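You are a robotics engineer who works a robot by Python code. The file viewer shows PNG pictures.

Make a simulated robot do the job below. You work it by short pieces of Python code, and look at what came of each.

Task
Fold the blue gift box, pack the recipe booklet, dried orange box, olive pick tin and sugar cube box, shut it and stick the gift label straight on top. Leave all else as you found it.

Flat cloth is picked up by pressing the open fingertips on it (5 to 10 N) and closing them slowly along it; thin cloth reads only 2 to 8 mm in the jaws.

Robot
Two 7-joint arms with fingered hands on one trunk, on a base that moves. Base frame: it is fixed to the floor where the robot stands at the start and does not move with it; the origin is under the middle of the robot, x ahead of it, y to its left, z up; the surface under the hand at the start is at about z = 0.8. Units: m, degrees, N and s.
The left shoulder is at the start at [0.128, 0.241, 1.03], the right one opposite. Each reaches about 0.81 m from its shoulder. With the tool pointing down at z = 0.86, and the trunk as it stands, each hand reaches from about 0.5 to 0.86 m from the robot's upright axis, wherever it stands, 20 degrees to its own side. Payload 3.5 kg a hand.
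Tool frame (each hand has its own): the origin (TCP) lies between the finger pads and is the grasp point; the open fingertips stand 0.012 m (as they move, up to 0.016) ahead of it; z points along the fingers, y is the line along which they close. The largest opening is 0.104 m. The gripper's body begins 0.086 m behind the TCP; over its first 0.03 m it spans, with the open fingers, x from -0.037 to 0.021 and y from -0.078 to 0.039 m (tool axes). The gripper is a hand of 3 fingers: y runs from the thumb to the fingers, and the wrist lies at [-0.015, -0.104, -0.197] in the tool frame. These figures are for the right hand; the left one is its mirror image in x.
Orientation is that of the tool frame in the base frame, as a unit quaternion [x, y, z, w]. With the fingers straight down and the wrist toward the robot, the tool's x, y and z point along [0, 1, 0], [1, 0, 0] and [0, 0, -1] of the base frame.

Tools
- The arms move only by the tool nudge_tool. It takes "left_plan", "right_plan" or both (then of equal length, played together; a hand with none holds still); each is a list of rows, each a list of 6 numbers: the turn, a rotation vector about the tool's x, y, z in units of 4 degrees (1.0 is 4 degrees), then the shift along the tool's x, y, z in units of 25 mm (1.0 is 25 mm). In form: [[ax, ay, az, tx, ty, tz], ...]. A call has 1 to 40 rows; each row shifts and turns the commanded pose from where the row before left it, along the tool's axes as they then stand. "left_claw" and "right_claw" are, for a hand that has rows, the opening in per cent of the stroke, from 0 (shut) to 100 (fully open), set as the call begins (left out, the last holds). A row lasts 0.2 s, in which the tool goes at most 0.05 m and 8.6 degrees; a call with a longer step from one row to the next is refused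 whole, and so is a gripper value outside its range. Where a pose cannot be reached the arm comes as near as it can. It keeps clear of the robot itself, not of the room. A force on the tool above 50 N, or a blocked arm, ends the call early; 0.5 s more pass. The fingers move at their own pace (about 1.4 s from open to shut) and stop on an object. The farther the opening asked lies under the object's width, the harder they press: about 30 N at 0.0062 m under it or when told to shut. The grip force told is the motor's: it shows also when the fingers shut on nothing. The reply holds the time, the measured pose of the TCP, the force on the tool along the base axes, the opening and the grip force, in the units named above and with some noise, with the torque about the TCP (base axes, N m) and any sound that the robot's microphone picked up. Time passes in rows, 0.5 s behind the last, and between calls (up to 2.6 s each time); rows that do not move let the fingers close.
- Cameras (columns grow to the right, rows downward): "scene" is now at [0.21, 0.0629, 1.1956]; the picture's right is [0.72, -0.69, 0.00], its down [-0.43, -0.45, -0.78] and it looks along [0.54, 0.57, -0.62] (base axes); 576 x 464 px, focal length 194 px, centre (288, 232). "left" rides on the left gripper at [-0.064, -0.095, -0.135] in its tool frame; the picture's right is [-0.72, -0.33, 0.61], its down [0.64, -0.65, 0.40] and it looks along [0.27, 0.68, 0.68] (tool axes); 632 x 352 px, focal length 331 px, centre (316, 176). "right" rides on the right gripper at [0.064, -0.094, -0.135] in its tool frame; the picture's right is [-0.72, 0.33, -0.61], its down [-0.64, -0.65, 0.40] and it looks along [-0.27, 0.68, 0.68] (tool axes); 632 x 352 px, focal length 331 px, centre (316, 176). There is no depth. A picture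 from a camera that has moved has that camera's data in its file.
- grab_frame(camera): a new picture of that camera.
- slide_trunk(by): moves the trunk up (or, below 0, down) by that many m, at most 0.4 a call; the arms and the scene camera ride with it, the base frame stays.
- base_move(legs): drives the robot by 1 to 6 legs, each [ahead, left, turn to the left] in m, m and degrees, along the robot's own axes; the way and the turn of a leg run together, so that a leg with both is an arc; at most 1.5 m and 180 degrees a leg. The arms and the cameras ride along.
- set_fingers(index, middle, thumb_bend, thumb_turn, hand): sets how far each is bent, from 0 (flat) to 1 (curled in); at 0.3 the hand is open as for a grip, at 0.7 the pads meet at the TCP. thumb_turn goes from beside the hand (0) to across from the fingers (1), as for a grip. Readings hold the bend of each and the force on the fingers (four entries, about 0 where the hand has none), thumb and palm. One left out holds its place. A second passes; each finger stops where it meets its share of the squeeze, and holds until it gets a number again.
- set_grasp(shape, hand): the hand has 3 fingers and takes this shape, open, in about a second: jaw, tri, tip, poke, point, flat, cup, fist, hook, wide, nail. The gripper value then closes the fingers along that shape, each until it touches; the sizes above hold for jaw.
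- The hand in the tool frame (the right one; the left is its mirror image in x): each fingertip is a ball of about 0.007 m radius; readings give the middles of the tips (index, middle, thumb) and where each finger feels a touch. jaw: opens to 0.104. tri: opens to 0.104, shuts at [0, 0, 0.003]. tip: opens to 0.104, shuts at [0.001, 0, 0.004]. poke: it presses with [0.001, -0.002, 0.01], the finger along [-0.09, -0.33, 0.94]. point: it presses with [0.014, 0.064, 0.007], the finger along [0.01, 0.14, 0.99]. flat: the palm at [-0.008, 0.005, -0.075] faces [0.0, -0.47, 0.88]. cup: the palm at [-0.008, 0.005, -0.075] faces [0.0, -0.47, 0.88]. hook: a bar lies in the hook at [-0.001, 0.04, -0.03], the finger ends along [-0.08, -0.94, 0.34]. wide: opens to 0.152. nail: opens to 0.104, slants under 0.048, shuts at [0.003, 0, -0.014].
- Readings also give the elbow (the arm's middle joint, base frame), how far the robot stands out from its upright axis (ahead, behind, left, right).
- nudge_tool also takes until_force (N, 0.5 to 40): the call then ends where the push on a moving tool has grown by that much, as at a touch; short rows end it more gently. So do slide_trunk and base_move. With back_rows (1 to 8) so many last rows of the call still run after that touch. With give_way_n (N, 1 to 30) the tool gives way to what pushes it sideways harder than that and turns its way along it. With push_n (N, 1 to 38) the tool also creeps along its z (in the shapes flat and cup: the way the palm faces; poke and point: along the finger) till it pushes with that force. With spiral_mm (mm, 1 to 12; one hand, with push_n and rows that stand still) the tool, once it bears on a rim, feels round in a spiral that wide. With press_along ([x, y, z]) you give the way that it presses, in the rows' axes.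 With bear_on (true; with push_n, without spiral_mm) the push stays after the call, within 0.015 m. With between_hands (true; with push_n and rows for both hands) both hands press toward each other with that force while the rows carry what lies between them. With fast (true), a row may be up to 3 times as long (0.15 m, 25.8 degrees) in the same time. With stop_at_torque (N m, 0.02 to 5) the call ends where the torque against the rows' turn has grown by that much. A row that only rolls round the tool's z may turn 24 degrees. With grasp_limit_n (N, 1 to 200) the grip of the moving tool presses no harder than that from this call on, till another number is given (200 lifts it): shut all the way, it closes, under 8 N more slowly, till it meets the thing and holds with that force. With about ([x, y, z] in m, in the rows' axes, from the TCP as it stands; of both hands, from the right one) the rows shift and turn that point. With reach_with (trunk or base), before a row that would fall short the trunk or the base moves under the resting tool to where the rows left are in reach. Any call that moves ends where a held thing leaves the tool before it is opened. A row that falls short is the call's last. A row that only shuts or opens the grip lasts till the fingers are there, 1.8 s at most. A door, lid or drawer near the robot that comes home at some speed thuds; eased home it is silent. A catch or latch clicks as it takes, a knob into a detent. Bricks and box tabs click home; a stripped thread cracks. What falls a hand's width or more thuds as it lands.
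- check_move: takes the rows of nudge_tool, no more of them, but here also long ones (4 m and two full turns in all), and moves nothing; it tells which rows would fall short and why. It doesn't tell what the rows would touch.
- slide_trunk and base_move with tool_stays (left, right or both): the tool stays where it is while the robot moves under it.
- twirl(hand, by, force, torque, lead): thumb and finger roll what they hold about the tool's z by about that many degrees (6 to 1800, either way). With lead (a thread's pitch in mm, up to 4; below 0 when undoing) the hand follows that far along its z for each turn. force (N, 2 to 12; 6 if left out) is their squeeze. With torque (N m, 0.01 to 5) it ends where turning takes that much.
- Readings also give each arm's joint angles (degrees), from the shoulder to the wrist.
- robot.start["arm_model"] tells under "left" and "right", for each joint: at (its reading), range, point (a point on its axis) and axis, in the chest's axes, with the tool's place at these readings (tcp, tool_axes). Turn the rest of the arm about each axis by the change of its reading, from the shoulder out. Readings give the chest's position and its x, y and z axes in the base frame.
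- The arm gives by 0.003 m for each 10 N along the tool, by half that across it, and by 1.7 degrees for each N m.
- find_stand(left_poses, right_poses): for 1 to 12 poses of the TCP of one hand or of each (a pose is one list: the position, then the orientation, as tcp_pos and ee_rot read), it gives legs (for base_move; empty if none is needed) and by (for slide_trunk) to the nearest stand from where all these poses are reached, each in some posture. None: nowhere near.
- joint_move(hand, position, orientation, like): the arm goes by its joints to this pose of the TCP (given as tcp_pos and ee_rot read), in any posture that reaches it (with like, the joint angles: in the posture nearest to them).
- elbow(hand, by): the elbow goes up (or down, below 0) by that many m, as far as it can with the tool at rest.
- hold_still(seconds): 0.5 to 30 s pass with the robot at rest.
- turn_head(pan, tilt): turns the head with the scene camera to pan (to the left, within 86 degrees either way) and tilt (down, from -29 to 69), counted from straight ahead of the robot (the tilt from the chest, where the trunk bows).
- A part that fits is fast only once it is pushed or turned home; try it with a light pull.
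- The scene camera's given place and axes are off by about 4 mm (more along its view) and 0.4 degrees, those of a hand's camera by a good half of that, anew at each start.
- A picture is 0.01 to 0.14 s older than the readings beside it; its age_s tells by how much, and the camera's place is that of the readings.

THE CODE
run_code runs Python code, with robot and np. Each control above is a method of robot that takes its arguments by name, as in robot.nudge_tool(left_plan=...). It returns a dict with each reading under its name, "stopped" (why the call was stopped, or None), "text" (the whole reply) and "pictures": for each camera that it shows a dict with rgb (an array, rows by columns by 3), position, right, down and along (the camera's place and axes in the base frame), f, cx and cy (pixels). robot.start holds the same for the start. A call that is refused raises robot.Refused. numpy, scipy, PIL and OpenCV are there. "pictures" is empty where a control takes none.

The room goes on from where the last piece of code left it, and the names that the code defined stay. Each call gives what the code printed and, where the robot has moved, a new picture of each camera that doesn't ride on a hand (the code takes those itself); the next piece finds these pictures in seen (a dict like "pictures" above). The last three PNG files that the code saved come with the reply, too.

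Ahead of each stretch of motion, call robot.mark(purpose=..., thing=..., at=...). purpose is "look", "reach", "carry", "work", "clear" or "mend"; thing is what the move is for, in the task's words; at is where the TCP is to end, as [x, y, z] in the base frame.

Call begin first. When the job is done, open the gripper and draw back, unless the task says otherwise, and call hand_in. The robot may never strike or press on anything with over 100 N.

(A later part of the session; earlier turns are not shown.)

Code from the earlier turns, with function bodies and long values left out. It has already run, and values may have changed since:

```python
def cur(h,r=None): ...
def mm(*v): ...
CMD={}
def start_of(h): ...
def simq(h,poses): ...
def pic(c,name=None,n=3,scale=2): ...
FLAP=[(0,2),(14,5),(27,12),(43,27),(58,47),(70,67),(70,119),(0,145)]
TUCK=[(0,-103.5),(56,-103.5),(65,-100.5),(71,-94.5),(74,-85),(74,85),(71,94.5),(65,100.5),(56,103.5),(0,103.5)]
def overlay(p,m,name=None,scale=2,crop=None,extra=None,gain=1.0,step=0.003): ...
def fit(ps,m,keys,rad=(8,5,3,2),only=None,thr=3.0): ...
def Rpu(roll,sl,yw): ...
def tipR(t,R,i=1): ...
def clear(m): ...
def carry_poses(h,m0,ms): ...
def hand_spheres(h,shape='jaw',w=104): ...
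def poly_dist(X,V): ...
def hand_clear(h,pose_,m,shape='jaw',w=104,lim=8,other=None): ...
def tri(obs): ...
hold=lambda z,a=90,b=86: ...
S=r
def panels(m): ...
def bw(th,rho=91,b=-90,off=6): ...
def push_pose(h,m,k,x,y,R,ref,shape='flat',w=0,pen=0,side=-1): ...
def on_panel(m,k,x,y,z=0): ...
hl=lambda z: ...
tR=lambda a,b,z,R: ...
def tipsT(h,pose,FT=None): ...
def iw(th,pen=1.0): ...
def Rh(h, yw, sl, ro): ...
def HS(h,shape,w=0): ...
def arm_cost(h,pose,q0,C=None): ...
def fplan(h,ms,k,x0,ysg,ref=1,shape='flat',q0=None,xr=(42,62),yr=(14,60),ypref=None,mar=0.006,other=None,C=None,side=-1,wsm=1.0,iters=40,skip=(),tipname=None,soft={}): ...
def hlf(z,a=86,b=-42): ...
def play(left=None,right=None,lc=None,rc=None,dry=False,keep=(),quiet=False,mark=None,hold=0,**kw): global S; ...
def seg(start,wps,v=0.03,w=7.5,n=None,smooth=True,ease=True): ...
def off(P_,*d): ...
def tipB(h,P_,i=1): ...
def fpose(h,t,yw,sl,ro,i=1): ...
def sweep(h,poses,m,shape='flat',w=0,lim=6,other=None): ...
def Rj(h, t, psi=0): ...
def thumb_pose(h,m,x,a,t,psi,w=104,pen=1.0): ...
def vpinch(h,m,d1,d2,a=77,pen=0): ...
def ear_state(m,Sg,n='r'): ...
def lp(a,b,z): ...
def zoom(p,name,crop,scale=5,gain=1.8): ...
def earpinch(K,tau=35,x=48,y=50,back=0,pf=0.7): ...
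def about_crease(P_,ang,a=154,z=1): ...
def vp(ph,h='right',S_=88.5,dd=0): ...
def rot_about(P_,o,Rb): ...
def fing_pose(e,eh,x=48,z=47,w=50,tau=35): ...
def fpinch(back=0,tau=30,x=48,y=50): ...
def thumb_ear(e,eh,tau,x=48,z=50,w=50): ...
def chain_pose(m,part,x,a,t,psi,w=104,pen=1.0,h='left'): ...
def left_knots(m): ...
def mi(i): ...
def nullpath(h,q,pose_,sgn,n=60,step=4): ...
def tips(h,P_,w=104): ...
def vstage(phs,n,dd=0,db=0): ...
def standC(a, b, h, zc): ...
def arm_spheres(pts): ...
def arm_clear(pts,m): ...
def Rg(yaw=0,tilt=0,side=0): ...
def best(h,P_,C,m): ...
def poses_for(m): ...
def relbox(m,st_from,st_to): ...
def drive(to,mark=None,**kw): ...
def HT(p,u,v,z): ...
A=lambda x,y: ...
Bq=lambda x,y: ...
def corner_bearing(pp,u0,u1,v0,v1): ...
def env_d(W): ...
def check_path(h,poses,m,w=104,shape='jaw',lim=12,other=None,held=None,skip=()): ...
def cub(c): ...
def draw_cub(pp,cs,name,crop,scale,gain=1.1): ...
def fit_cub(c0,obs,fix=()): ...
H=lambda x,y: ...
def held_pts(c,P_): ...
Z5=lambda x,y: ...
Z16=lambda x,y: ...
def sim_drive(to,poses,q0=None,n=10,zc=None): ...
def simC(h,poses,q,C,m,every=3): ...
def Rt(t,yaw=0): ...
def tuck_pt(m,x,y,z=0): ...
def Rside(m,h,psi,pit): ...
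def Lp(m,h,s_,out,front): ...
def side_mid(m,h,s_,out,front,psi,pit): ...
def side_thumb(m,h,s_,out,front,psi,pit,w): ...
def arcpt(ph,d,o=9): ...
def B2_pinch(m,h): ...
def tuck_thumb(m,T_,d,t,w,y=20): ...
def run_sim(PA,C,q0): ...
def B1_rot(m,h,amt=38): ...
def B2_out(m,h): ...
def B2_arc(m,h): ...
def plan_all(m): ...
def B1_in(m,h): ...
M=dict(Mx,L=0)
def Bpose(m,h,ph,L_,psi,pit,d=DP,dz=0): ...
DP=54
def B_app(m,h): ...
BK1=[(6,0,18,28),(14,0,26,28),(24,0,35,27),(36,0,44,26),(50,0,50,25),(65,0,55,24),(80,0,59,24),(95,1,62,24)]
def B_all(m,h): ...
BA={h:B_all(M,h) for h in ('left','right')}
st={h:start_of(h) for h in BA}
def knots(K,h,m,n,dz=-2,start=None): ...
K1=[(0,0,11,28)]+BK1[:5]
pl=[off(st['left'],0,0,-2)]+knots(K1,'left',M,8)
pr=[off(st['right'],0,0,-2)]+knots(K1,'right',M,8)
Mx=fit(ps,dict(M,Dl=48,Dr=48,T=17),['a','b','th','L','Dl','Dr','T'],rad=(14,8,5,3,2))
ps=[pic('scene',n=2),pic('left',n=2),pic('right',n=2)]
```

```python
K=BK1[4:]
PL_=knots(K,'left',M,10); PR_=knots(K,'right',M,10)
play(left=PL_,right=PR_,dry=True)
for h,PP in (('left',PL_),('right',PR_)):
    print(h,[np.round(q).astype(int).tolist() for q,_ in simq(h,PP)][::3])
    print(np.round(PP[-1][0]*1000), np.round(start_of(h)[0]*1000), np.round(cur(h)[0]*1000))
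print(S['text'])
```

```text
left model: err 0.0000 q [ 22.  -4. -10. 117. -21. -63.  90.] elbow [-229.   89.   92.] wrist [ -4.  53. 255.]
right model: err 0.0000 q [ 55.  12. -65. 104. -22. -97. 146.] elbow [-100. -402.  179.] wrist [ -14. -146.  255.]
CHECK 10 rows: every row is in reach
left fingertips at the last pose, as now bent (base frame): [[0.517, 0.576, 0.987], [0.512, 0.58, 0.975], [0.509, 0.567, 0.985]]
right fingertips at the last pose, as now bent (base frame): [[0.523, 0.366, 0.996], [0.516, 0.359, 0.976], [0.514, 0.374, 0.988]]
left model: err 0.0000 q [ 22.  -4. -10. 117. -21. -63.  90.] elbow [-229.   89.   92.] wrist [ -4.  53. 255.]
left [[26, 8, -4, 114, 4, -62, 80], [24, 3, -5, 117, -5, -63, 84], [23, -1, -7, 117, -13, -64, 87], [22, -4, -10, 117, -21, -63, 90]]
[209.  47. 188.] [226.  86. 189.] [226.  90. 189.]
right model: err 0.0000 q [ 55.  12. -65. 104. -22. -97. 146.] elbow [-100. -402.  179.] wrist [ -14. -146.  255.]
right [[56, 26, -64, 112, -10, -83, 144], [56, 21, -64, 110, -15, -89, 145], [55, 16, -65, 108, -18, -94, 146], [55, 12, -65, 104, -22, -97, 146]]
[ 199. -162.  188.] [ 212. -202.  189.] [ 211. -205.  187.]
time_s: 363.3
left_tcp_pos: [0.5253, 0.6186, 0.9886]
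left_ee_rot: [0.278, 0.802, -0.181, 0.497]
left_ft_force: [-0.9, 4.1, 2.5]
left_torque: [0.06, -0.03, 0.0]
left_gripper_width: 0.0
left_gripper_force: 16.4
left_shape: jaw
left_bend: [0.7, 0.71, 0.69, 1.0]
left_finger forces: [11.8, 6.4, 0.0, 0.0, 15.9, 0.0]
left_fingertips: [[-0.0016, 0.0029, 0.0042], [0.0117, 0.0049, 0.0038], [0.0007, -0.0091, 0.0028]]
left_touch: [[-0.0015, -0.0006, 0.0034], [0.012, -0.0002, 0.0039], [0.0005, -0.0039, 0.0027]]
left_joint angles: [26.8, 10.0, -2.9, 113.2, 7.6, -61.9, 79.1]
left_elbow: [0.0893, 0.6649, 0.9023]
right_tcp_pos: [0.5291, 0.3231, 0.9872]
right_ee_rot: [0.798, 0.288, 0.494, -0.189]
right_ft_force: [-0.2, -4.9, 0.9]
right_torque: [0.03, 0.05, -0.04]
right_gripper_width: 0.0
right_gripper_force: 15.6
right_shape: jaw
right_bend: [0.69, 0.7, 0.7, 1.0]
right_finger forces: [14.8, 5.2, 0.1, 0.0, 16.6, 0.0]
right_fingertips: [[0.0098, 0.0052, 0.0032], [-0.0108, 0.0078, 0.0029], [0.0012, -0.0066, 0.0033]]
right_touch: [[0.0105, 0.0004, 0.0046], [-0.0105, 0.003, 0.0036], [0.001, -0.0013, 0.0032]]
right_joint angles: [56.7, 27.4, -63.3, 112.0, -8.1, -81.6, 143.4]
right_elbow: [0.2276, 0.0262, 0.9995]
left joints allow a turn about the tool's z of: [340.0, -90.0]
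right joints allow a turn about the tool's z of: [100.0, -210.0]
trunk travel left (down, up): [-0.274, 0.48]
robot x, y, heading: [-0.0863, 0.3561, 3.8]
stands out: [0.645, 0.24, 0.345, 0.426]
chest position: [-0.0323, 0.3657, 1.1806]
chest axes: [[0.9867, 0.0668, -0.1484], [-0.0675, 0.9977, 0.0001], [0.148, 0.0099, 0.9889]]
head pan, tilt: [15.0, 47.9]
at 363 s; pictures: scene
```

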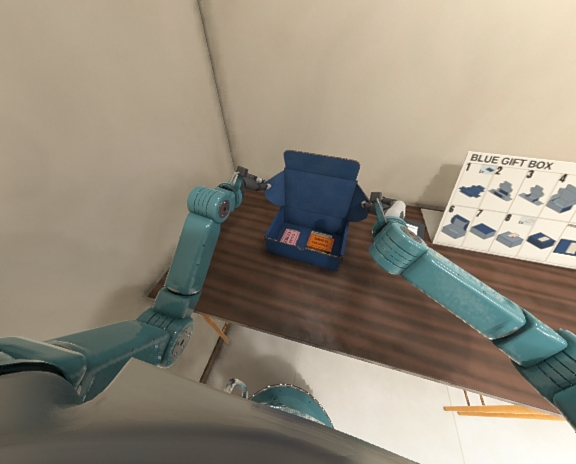

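```python
for i in (4,9):
    print(hand_clear('left',PL_[i],dict(M,Dl=90,Dr=90,T=17),'jaw',2,lim=25,other=('right',PR_[i],'jaw',2)))
r=play(left=PL_,right=PR_,keep=('left','right'),mark=('work','blue gift box: fold the side flaps of the lid in','right'))
ps=[pic('scene',n=2),pic('left',n=2),pic('right',n=2)]
Mx=fit(ps,dict(Mx,Dl=86,Dr=84),['a','b','th','L','Dl','Dr','T'],rad=(14,8,5,3,2))
overlay(ps[0],Mx,'s.png',5,(235,120,395,300))
overlay(ps[1],Mx,'l.png',2)
overlay(ps[2],Mx,'r.png',2)
```

```text
{'indextip-Dl': 13, 'middletip-Dl': 17, 'thumb-Dl': 2, 'thumbtip-Dl': 1}
{'index-Dl': 8, 'indextip-Dl': -7, 'middle-Dl': 14, 'middletip-Dl': -4, 'thumb-Dl': 5, 'thumbtip-Dl': 3}
t 366.0 stopped: None
left T [209.   54.1 187.6] y [0.5  0.87 0.  ] z [ 0.79 -0.45 -0.41] F [-1.   8.   1.5] w 0.0 gf 16.5 ff [19.7, 6.8, 0.0, 0.0, 18.9, 0.1]
   q [26.8, 12.7, -21.6, 117.3, -19.3, -69.5, 108.7] elbowT [-212.  170.  103.] tipsT [[217.8, 55.9, 190.4], [209.2, 59.0, 175.3], [206.8, 44.3, 188.5]]
right T [ 198.  -167.4  187.8] y [ 0.4  -0.91  0.  ] z [ 0.83  0.37 -0.41] F [-1.2 -9.2  0.9] w 0.0 gf 16.6 ff [24.3, 2.4, 0.0, 0.0, 17.1, 0.0]
   q [56.6, 12.5, -67.3, 104.3, -21.2, -98.5, 148.4] elbowT [ -96. -406.  183.] tipsT [[209.0, -171.3, 193.9], [199.1, -173.3, 176.1], [198.0, -160.3, 189.5]]
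   * left_touch [[-0.0058, 0.0032, 0.008], [0.0084, 0.0011, 0.0092], [-0.0015, -0.0074, -0.0048]]
   * right_touch [[0.009, 0.0049, 0.0079], [-0.0094, 0.0009, 0.0039], [0.0021, -0.0023, -0.0034]]
   * left joints allow a turn about the tool's z of [340.0, -90.0]
   * right joints allow a turn about the tool's z of [90.0, -220.0]
{'a': 105.8, 'b': -42.3, 'th': -5.0, 'L': 1.7, 'Dl': 95.0, 'Dr': 85.7, 'T': 23.1} n 1111 med 0.38
at 366 s; pictures: scene, s.png, l.png, r.png
```

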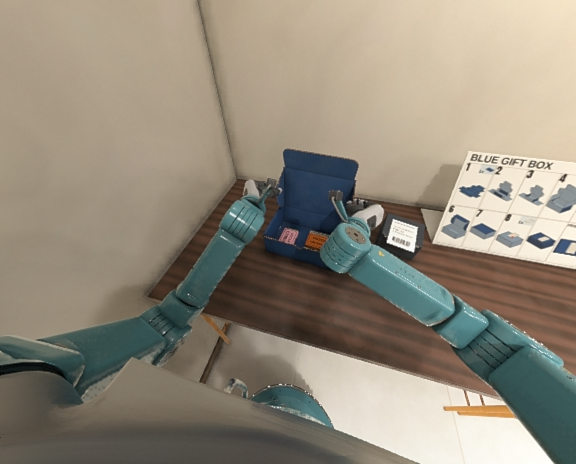

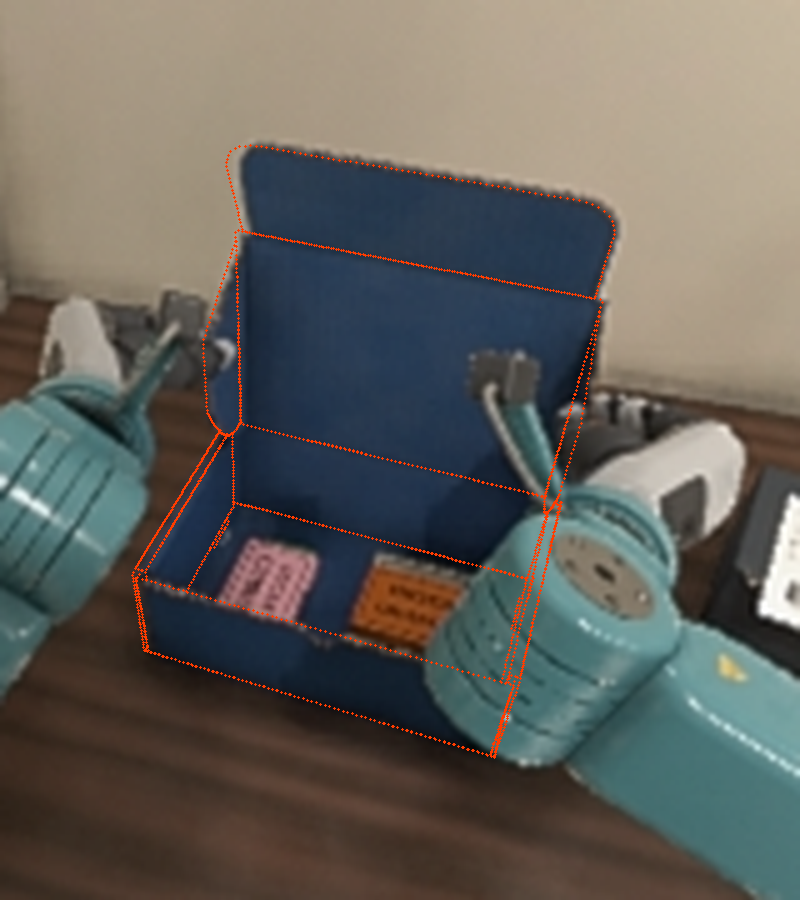

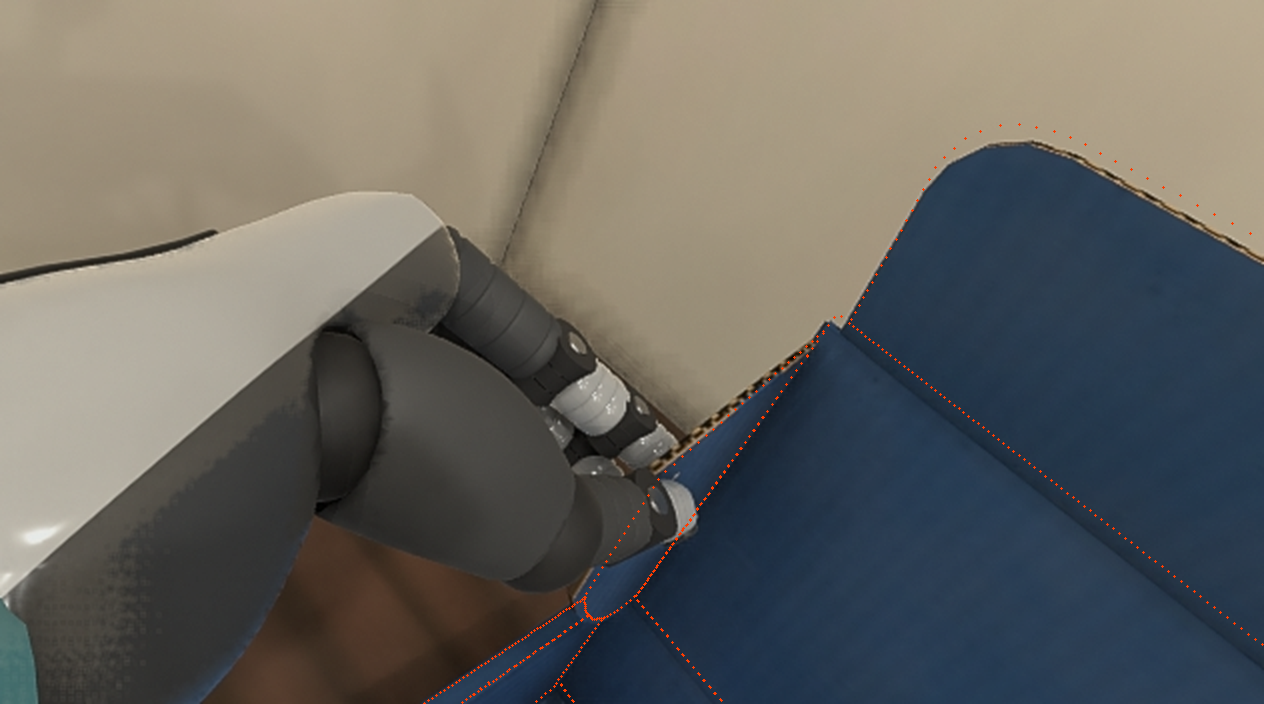

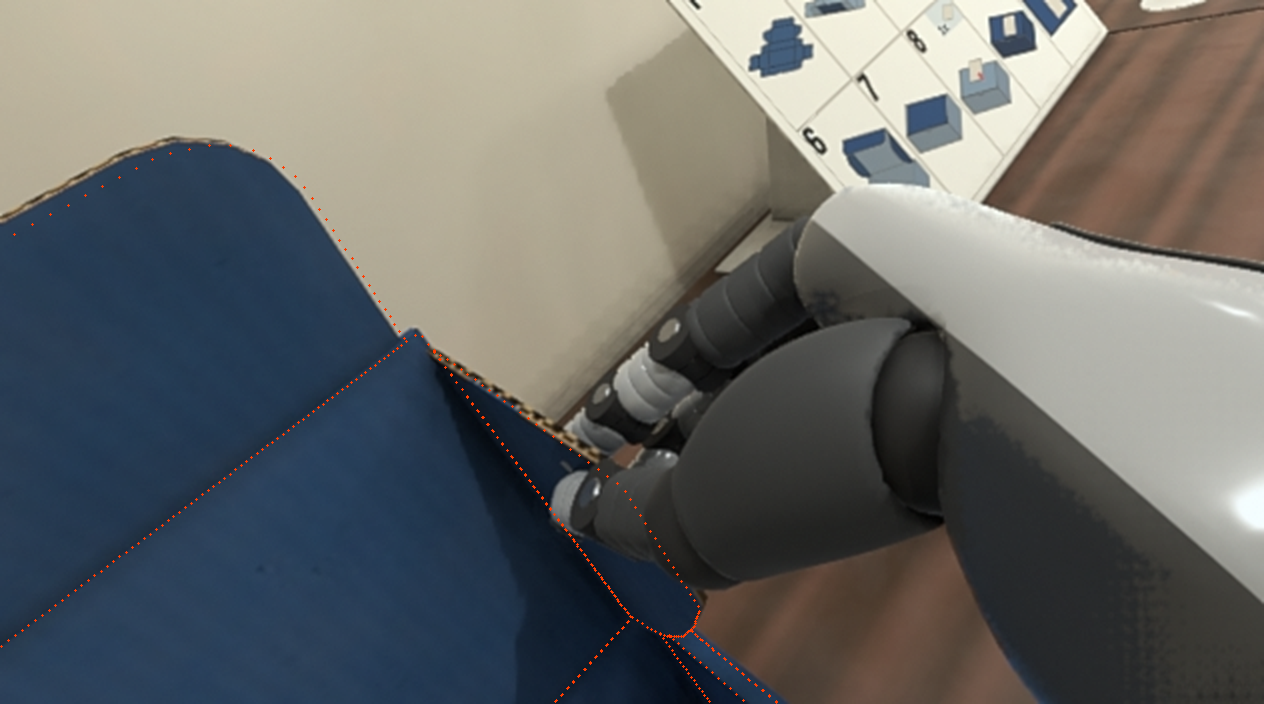

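```python
zoom(ps[1],'l.png',(190,200,390,352),6,1.8)
zoom(ps[2],'r.png',(240,200,440,352),6,2.2)
zoom(ps[0],'s.png',(255,170,365,260),10,1.8)
```

```text
at 366 s; pictures: l.png, r.png, s.png
```

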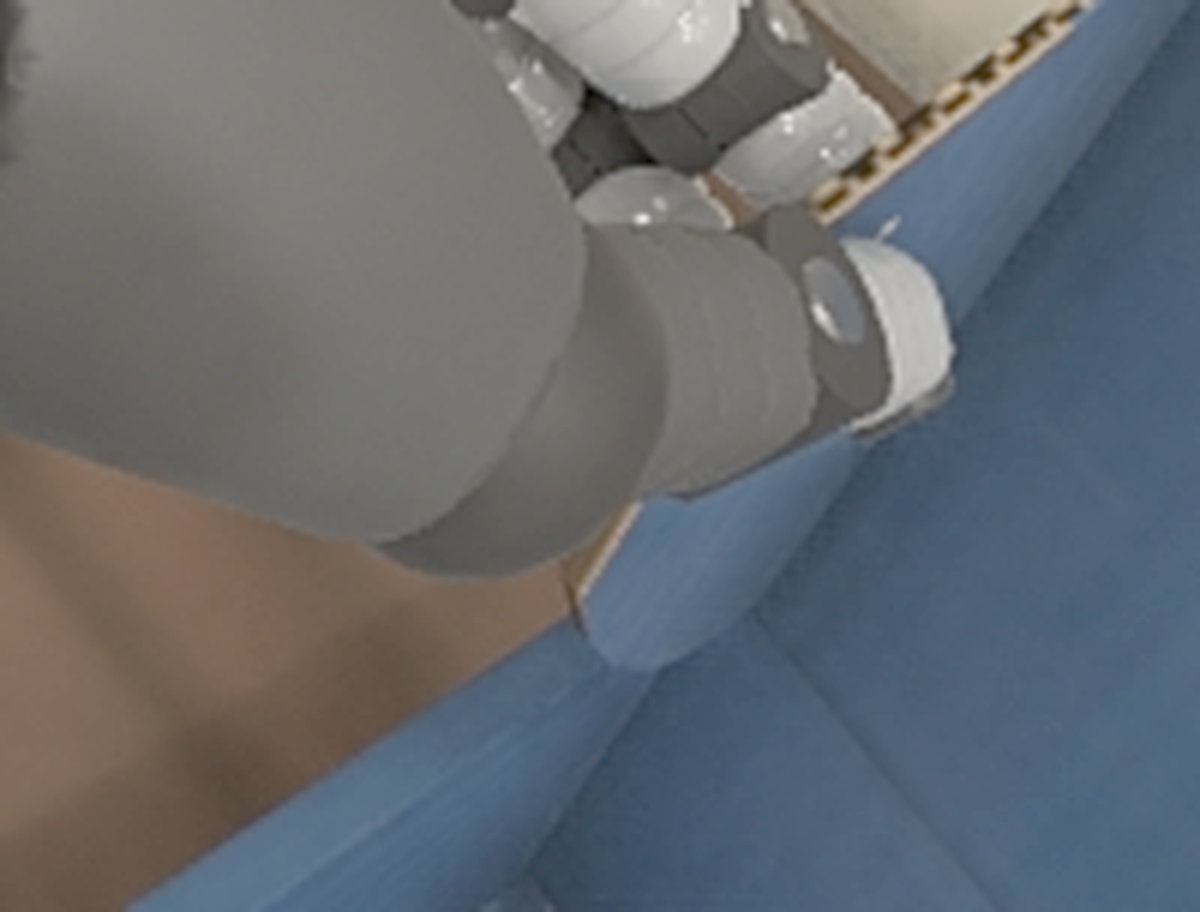

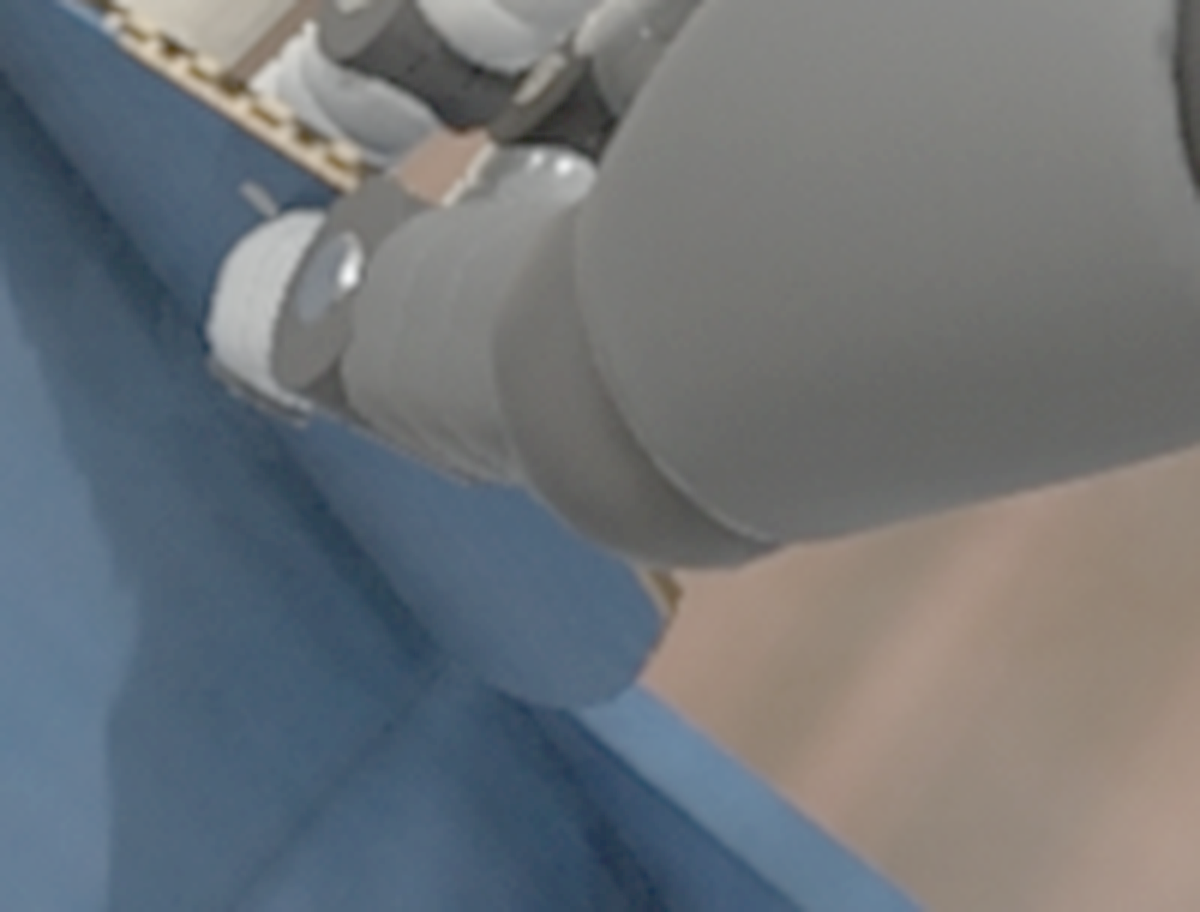

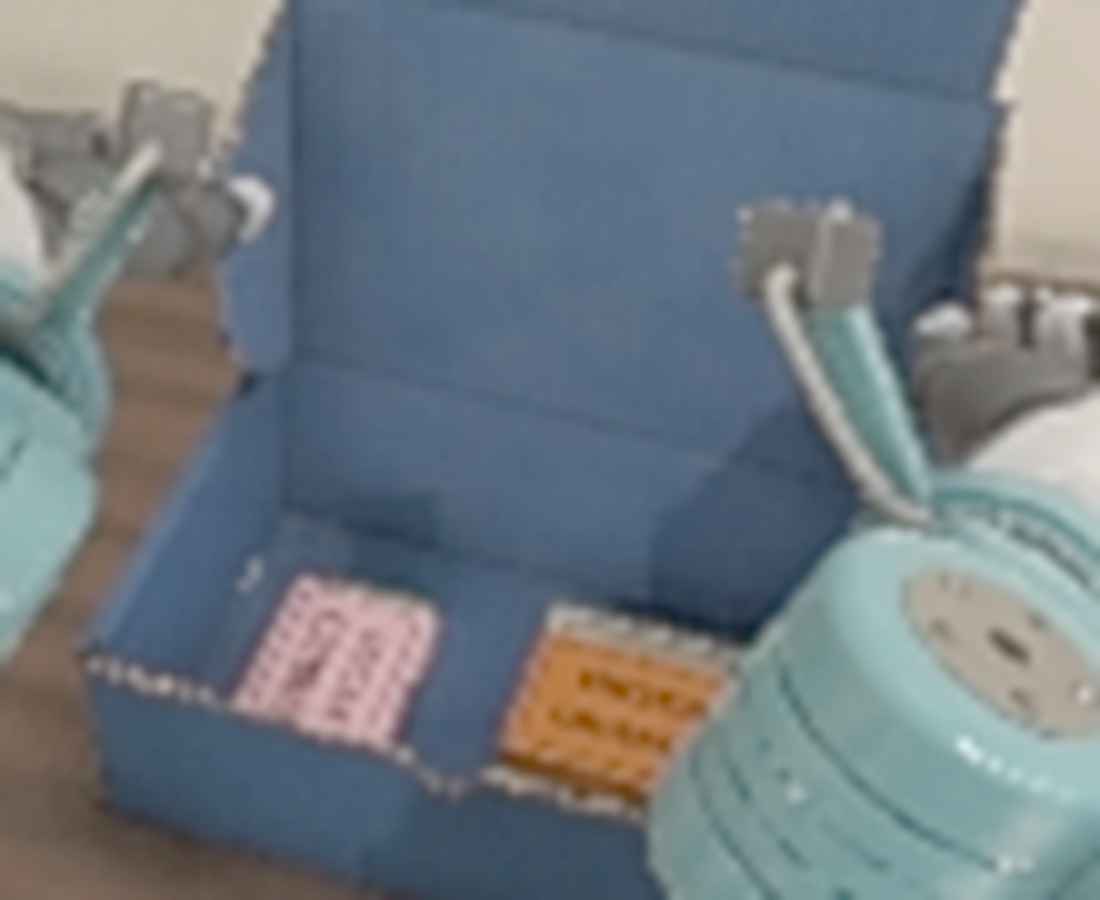

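```python
print(FLAP, TUCK)
Ml=fit([ps[1]],dict(Mx,Dl=90,T=17),['a','b','th','z','L','Dl','T','roll'],rad=(14,8,5,3,2,2))
Mr=fit([ps[2]],dict(Mx,Dr=88,T=17),['a','b','th','z','L','Dr','T','roll'],rad=(14,8,5,3,2,2))
Ms_=fit([ps[0]],dict(Mx,Dl=90,Dr=88,T=17),['a','b','th','L','Dl','T'],rad=(8,5,3,2,2))
overlay(ps[1],Ml,'l.png',4,(150,40,450,352),gain=1.6)
overlay(ps[2],Mr,'r.png',4,(130,40,430,352),gain=1.8)
overlay(ps[0],Ms_,'s.png',7,(250,135,380,280),gain=1.6)
```

```text
[(0, 2), (14, 5), (27, 12), (43, 27), (58, 47), (70, 67), (70, 119), (0, 145)] [(0, -103.5), (56, -103.5), (65, -100.5), (71, -94.5), (74, -85), (74, 85), (71, 94.5), (65, 100.5), (56, 103.5), (0, 103.5)]
{'a': 103.7, 'b': -38.9, 'th': -6.2, 'z': -4.4, 'L': 1.4, 'Dl': 94.6, 'T': 21.2, 'roll': -0.0} n 270 med 0.18
{'a': 103.2, 'b': -44.8, 'th': -4.0, 'z': -0.0, 'L': 2.1, 'Dr': 85.4, 'T': 21.0, 'roll': 0.4} n 223 med 0.09
{'a': 104.0, 'b': -41.4, 'th': -6.4, 'L': 2.9, 'Dl': 97.4, 'T': 19.8} n 768 med 0.24
at 366 s; pictures: l.png, r.png, s.png
```

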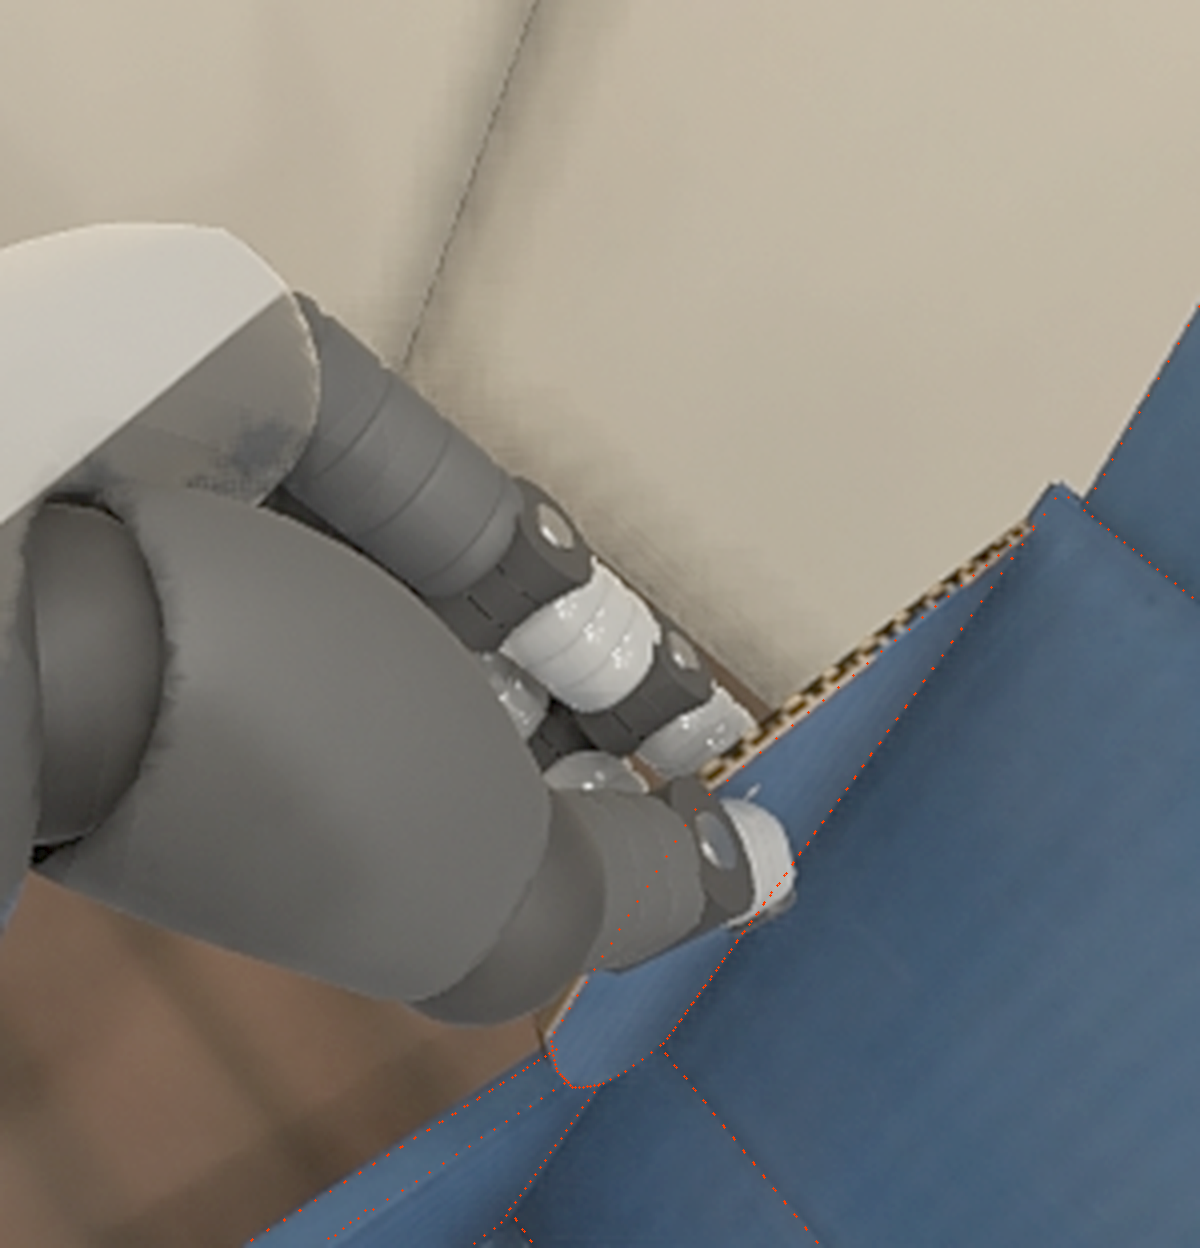

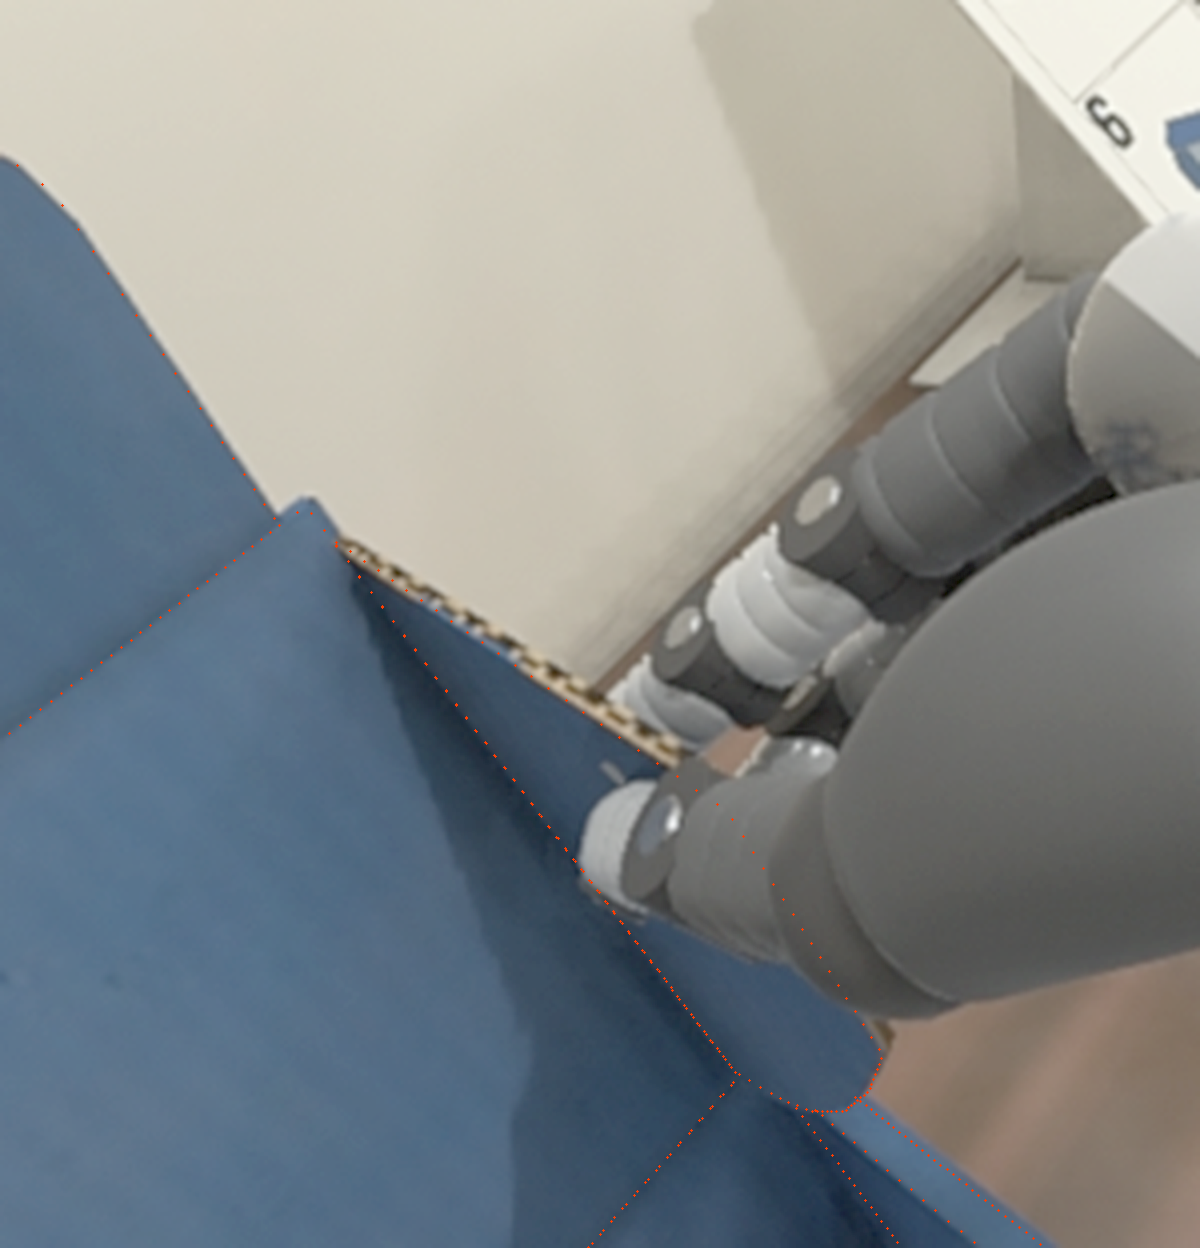

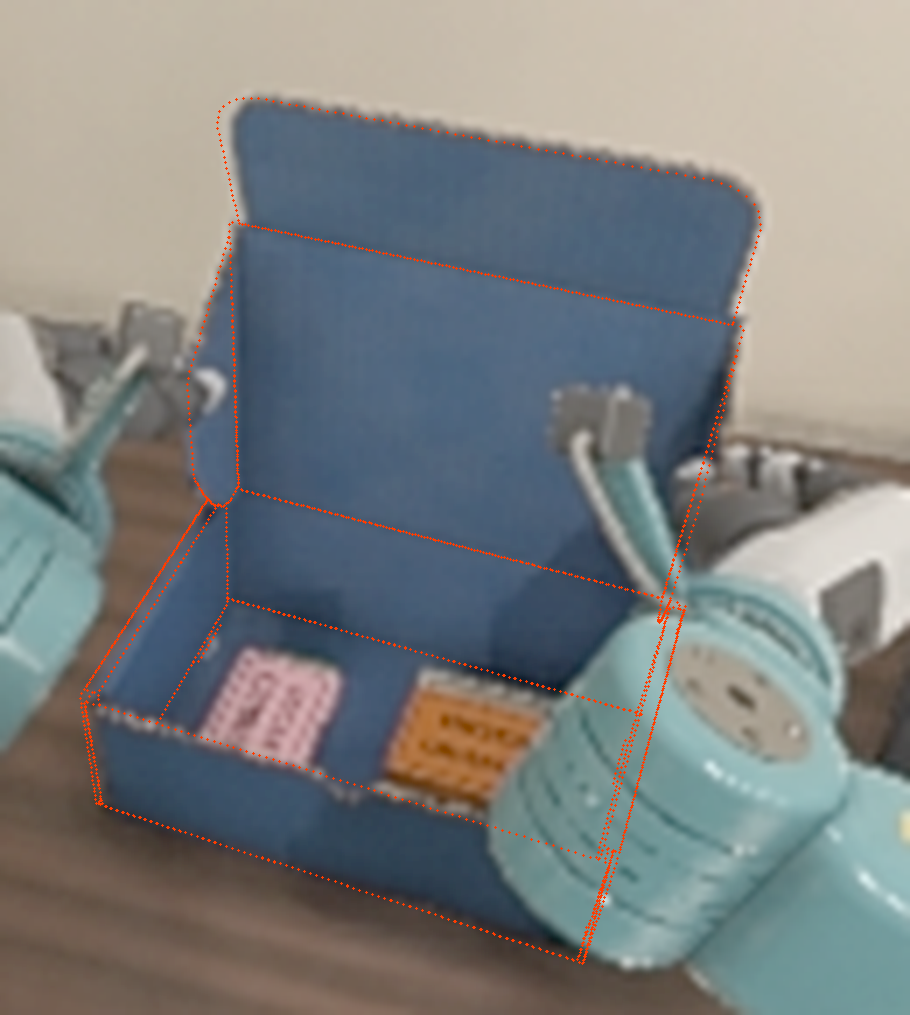

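```python
Mh=dict(Mx,a=104.0,b=-42.0,th=-5.0,L=2.0,T=20,Dl=95,Dr=85.5)
C0={h:CMD[h] for h in ('left','right')}
def lidpose(h,L_,sq,psi,pit,thb,m=Mh,L0=2.0):
    M0=panels(dict(m,L=L0))[1]['L']; M1=panels(dict(m,L=L_))[1]['L']
    pt=C0[h][0]+C0[h][1]@mm(0,0,3); x=np.linalg.inv(M0)@np.r_[pt*1000,1]
    x[1]-=(1 if h=='left' else -1)*sq
    R=Rside(dict(m,L=L_-1,th=thb),h,psi,pit)
    return (M1@x)[:3]/1000-R@mm(0,0,3),R
# L, sq_l, sq_r, psi_l, psi_r, pit, th
KK=np.array([(2,0,0,62,62,24,-2.83),(8,2,4,61,64,27,-3.5),(16,3,6,60,64,32,-4.2),(26,3,6,59,63,38,-5),(35,2.5,5.5,58,62,44,-5),(43,2,5,57,60,50,-5),(50,1,4,56,58,56,-5)],float)
def lidpath(h,Ls):
    out=[]
    for L_ in Ls:
        k=[np.interp(L_,KK[:,0],KK[:,j]) for j in range(7)]
        out.append(lidpose(h,L_,k[1 if h=='left' else 2],k[3 if h=='left' else 4],k[5],k[6]))
    return out
for h in ('left','right'):
    p0=lidpath(h,[2])[0]; print(h,np.round((p0[0]-C0[h][0])*1000,2),np.round(np.degrees(np.arccos((np.trace(p0[1].T@C0[h][1])-1)/2)),2), np.round(np.linalg.inv(panels(Mh)[1]['L'])@np.r_[p0[0]*1000,1]))
Ls=np.linspace(2,50,13)[1:]
PL_,PR_=lidpath('left',Ls),lidpath('right',Ls)
play(left=PL_,right=PR_,dry=True)
for h,PP in (('left',PL_),('right',PR_)):
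    print(h,[np.round(q).astype(int).tolist() for q,_ in simq(h,PP)][::2])
    check_path(h,PP,lambda i:dict(Mh,L=Ls[i],Dl=95,Dr=92),w=2,lim=10,skip=('Dl','Dr'),other=lambda i:('left',PL_[i],'jaw',2) if h=='right' else None)
print(S['left_torque'],S['right_torque'])
```

```text
left [0. 0. 0.] 0.0 [107.  98.  57.   1.]
right [-0.  0.  0.] 0.0 [ 107. -111.   49.    1.]
left model: err 0.0000 q [  1.   5. -16. 109. -77. -27. 139.] elbow [-341.  134.   76.] wrist [-74.  53.  96.]
right model: err 0.0000 q [  44.    8.  -83.   91.  -57. -101.  155.] elbow [-147. -379.  134.] wrist [ -82. -109.  103.]
CHECK 12 rows: every row is in reach
left fingertips at the last pose, as now bent (base frame): [[0.458, 0.577, 0.916], [0.455, 0.584, 0.9], [0.45, 0.567, 0.907]]
right fingertips at the last pose, as now bent (base frame): [[0.459, 0.37, 0.926], [0.455, 0.362, 0.908], [0.452, 0.379, 0.915]]
left model: err 0.0000 q [  1.   5. -16. 109. -77. -27. 139.] elbow [-341.  134.   76.] wrist [-74.  53.  96.]
left [[24, 14, -22, 118, -20, -65, 110], [19, 16, -23, 120, -25, -58, 112], [14, 16, -23, 119, -32, -51, 115], [10, 15, -22, 118, -41, -43, 120], [6, 12, -21, 115, -53, -36, 126], [2, 8, -18, 111, -68, -30, 133]]
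left model: err 0.0000 q [  1.   5. -16. 109. -77. -27. 139.] elbow [-341.  134.   76.] wrist [-74.  53.  96.]
right model: err 0.0000 q [  44.    8.  -83.   91.  -57. -101.  155.] elbow [-147. -379.  134.] wrist [ -82. -109.  103.]
right [[55, 11, -69, 103, -26, -99, 149], [53, 9, -72, 102, -33, -100, 150], [50, 9, -74, 101, -40, -101, 152], [48, 9, -77, 99, -46, -101, 153], [46, 9, -79, 96, -51, -101, 154], [45, 8, -82, 93, -56, -101, 155]]
right model: err 0.0000 q [  44.    8.  -83.   91.  -57. -101.  155.] elbow [-147. -379.  134.] wrist [ -82. -109.  103.]
[0.07, 0.0, 0.39] [0.05, 0.02, -0.4]
at 366 s; pictures: scene
```

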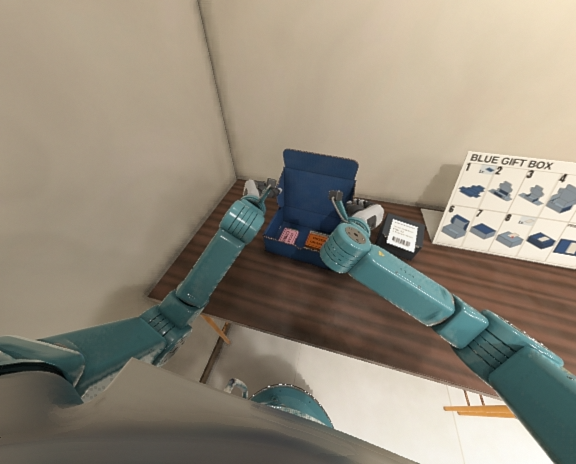

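```python
Ls=[4,7,10,13,16]
r=play(left=lidpath('left',Ls),right=lidpath('right',Ls),keep=('left','right'),mark=('work','blue gift box: lower the lid with the flaps inside','right'))
print(S['left_torque'],S['right_torque'])
ps=[pic('scene',n=2),pic('left',n=2),pic('right',n=2)]
Mx=fit(ps,dict(Mh,L=14,Dl=97,Dr=91),['a','b','th','L','Dl','Dr','T','tilt'],rad=(14,8,5,3,2))
Ml=fit([ps[1]],Mx,['a','b','th','z','L','Dl','T'],rad=(8,5,3,2,2))
Mr=fit([ps[2]],Mx,['a','b','th','z','L','Dr','T'],rad=(8,5,3,2,2))
overlay(ps[0],Mx,'s.png',5,(235,120,395,300))
overlay(ps[1],Ml,'l.png',2,gain=1.5)
overlay(ps[2],Mr,'r.png',2,gain=1.5)
```

```text
t 367.5 stopped: None
left T [185.7  52.5 173.4] y [0.53 0.84 0.12] z [ 0.82 -0.47 -0.34] F [1.2 8.2 4.7] w 0.0 gf 16.0 ff [22.3, 7.0, 0.1, 0.0, 19.9, 0.0]
   q [17.6, 15.5, -22.2, 119.9, -27.2, -56.3, 112.5] elbowT [-255.  184.   91.] tipsT [[192.2, 55.5, 173.3], [187.7, 57.4, 161.7], [181.4, 43.0, 170.4]]
right T [ 176.1 -158.9  174.8] y [ 0.34 -0.93  0.11] z [ 0.9   0.29 -0.33] F [-1.7 -7.   3.2] w 0.0 gf 16.0 ff [21.4, 2.2, 0.0, 0.0, 17.0, 0.0]
   q [52.5, 9.4, -72.6, 102.1, -35.0, -102.0, 151.3] elbowT [-106. -390.  168.] tipsT [[184.3, -165.1, 175.8], [178.1, -167.2, 163.1], [176.7, -152.7, 171.9]]
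   * left_touch [[-0.0019, 0.0039, 0.0066], [0.0077, 0.0031, 0.0108], [0.0012, -0.009, -0.0059]]
   * right_touch [[0.0032, 0.0062, 0.0057], [-0.0095, 0.0034, 0.0066], [-0.0023, -0.0019, -0.0022]]
   * left joints allow a turn about the tool's z of [320.0, -100.0]
   * right joints allow a turn about the tool's z of [70.0, -210.0]
[0.09, -0.14, 0.46] [0.03, -0.17, -0.33]
{'a': 103.8, 'b': -42.9, 'th': -4.9, 'L': 16.1, 'Dl': 95.3, 'Dr': 90.9, 'T': 21.1, 'tilt': -2.3} n 1147 med 0.25
{'a': 101.5, 'b': -40.8, 'th': -5.7, 'z': 0.2, 'L': 15.9, 'Dl': 96.1, 'T': 18.7} n 300 med 0.16
{'a': 99.1, 'b': -42.3, 'th': -4.4, 'z': 4.4, 'L': 16.0, 'Dr': 91.6, 'T': 19.3} n 211 med 0.19
at 367 s; pictures: scene, s.png, l.png, r.png
```

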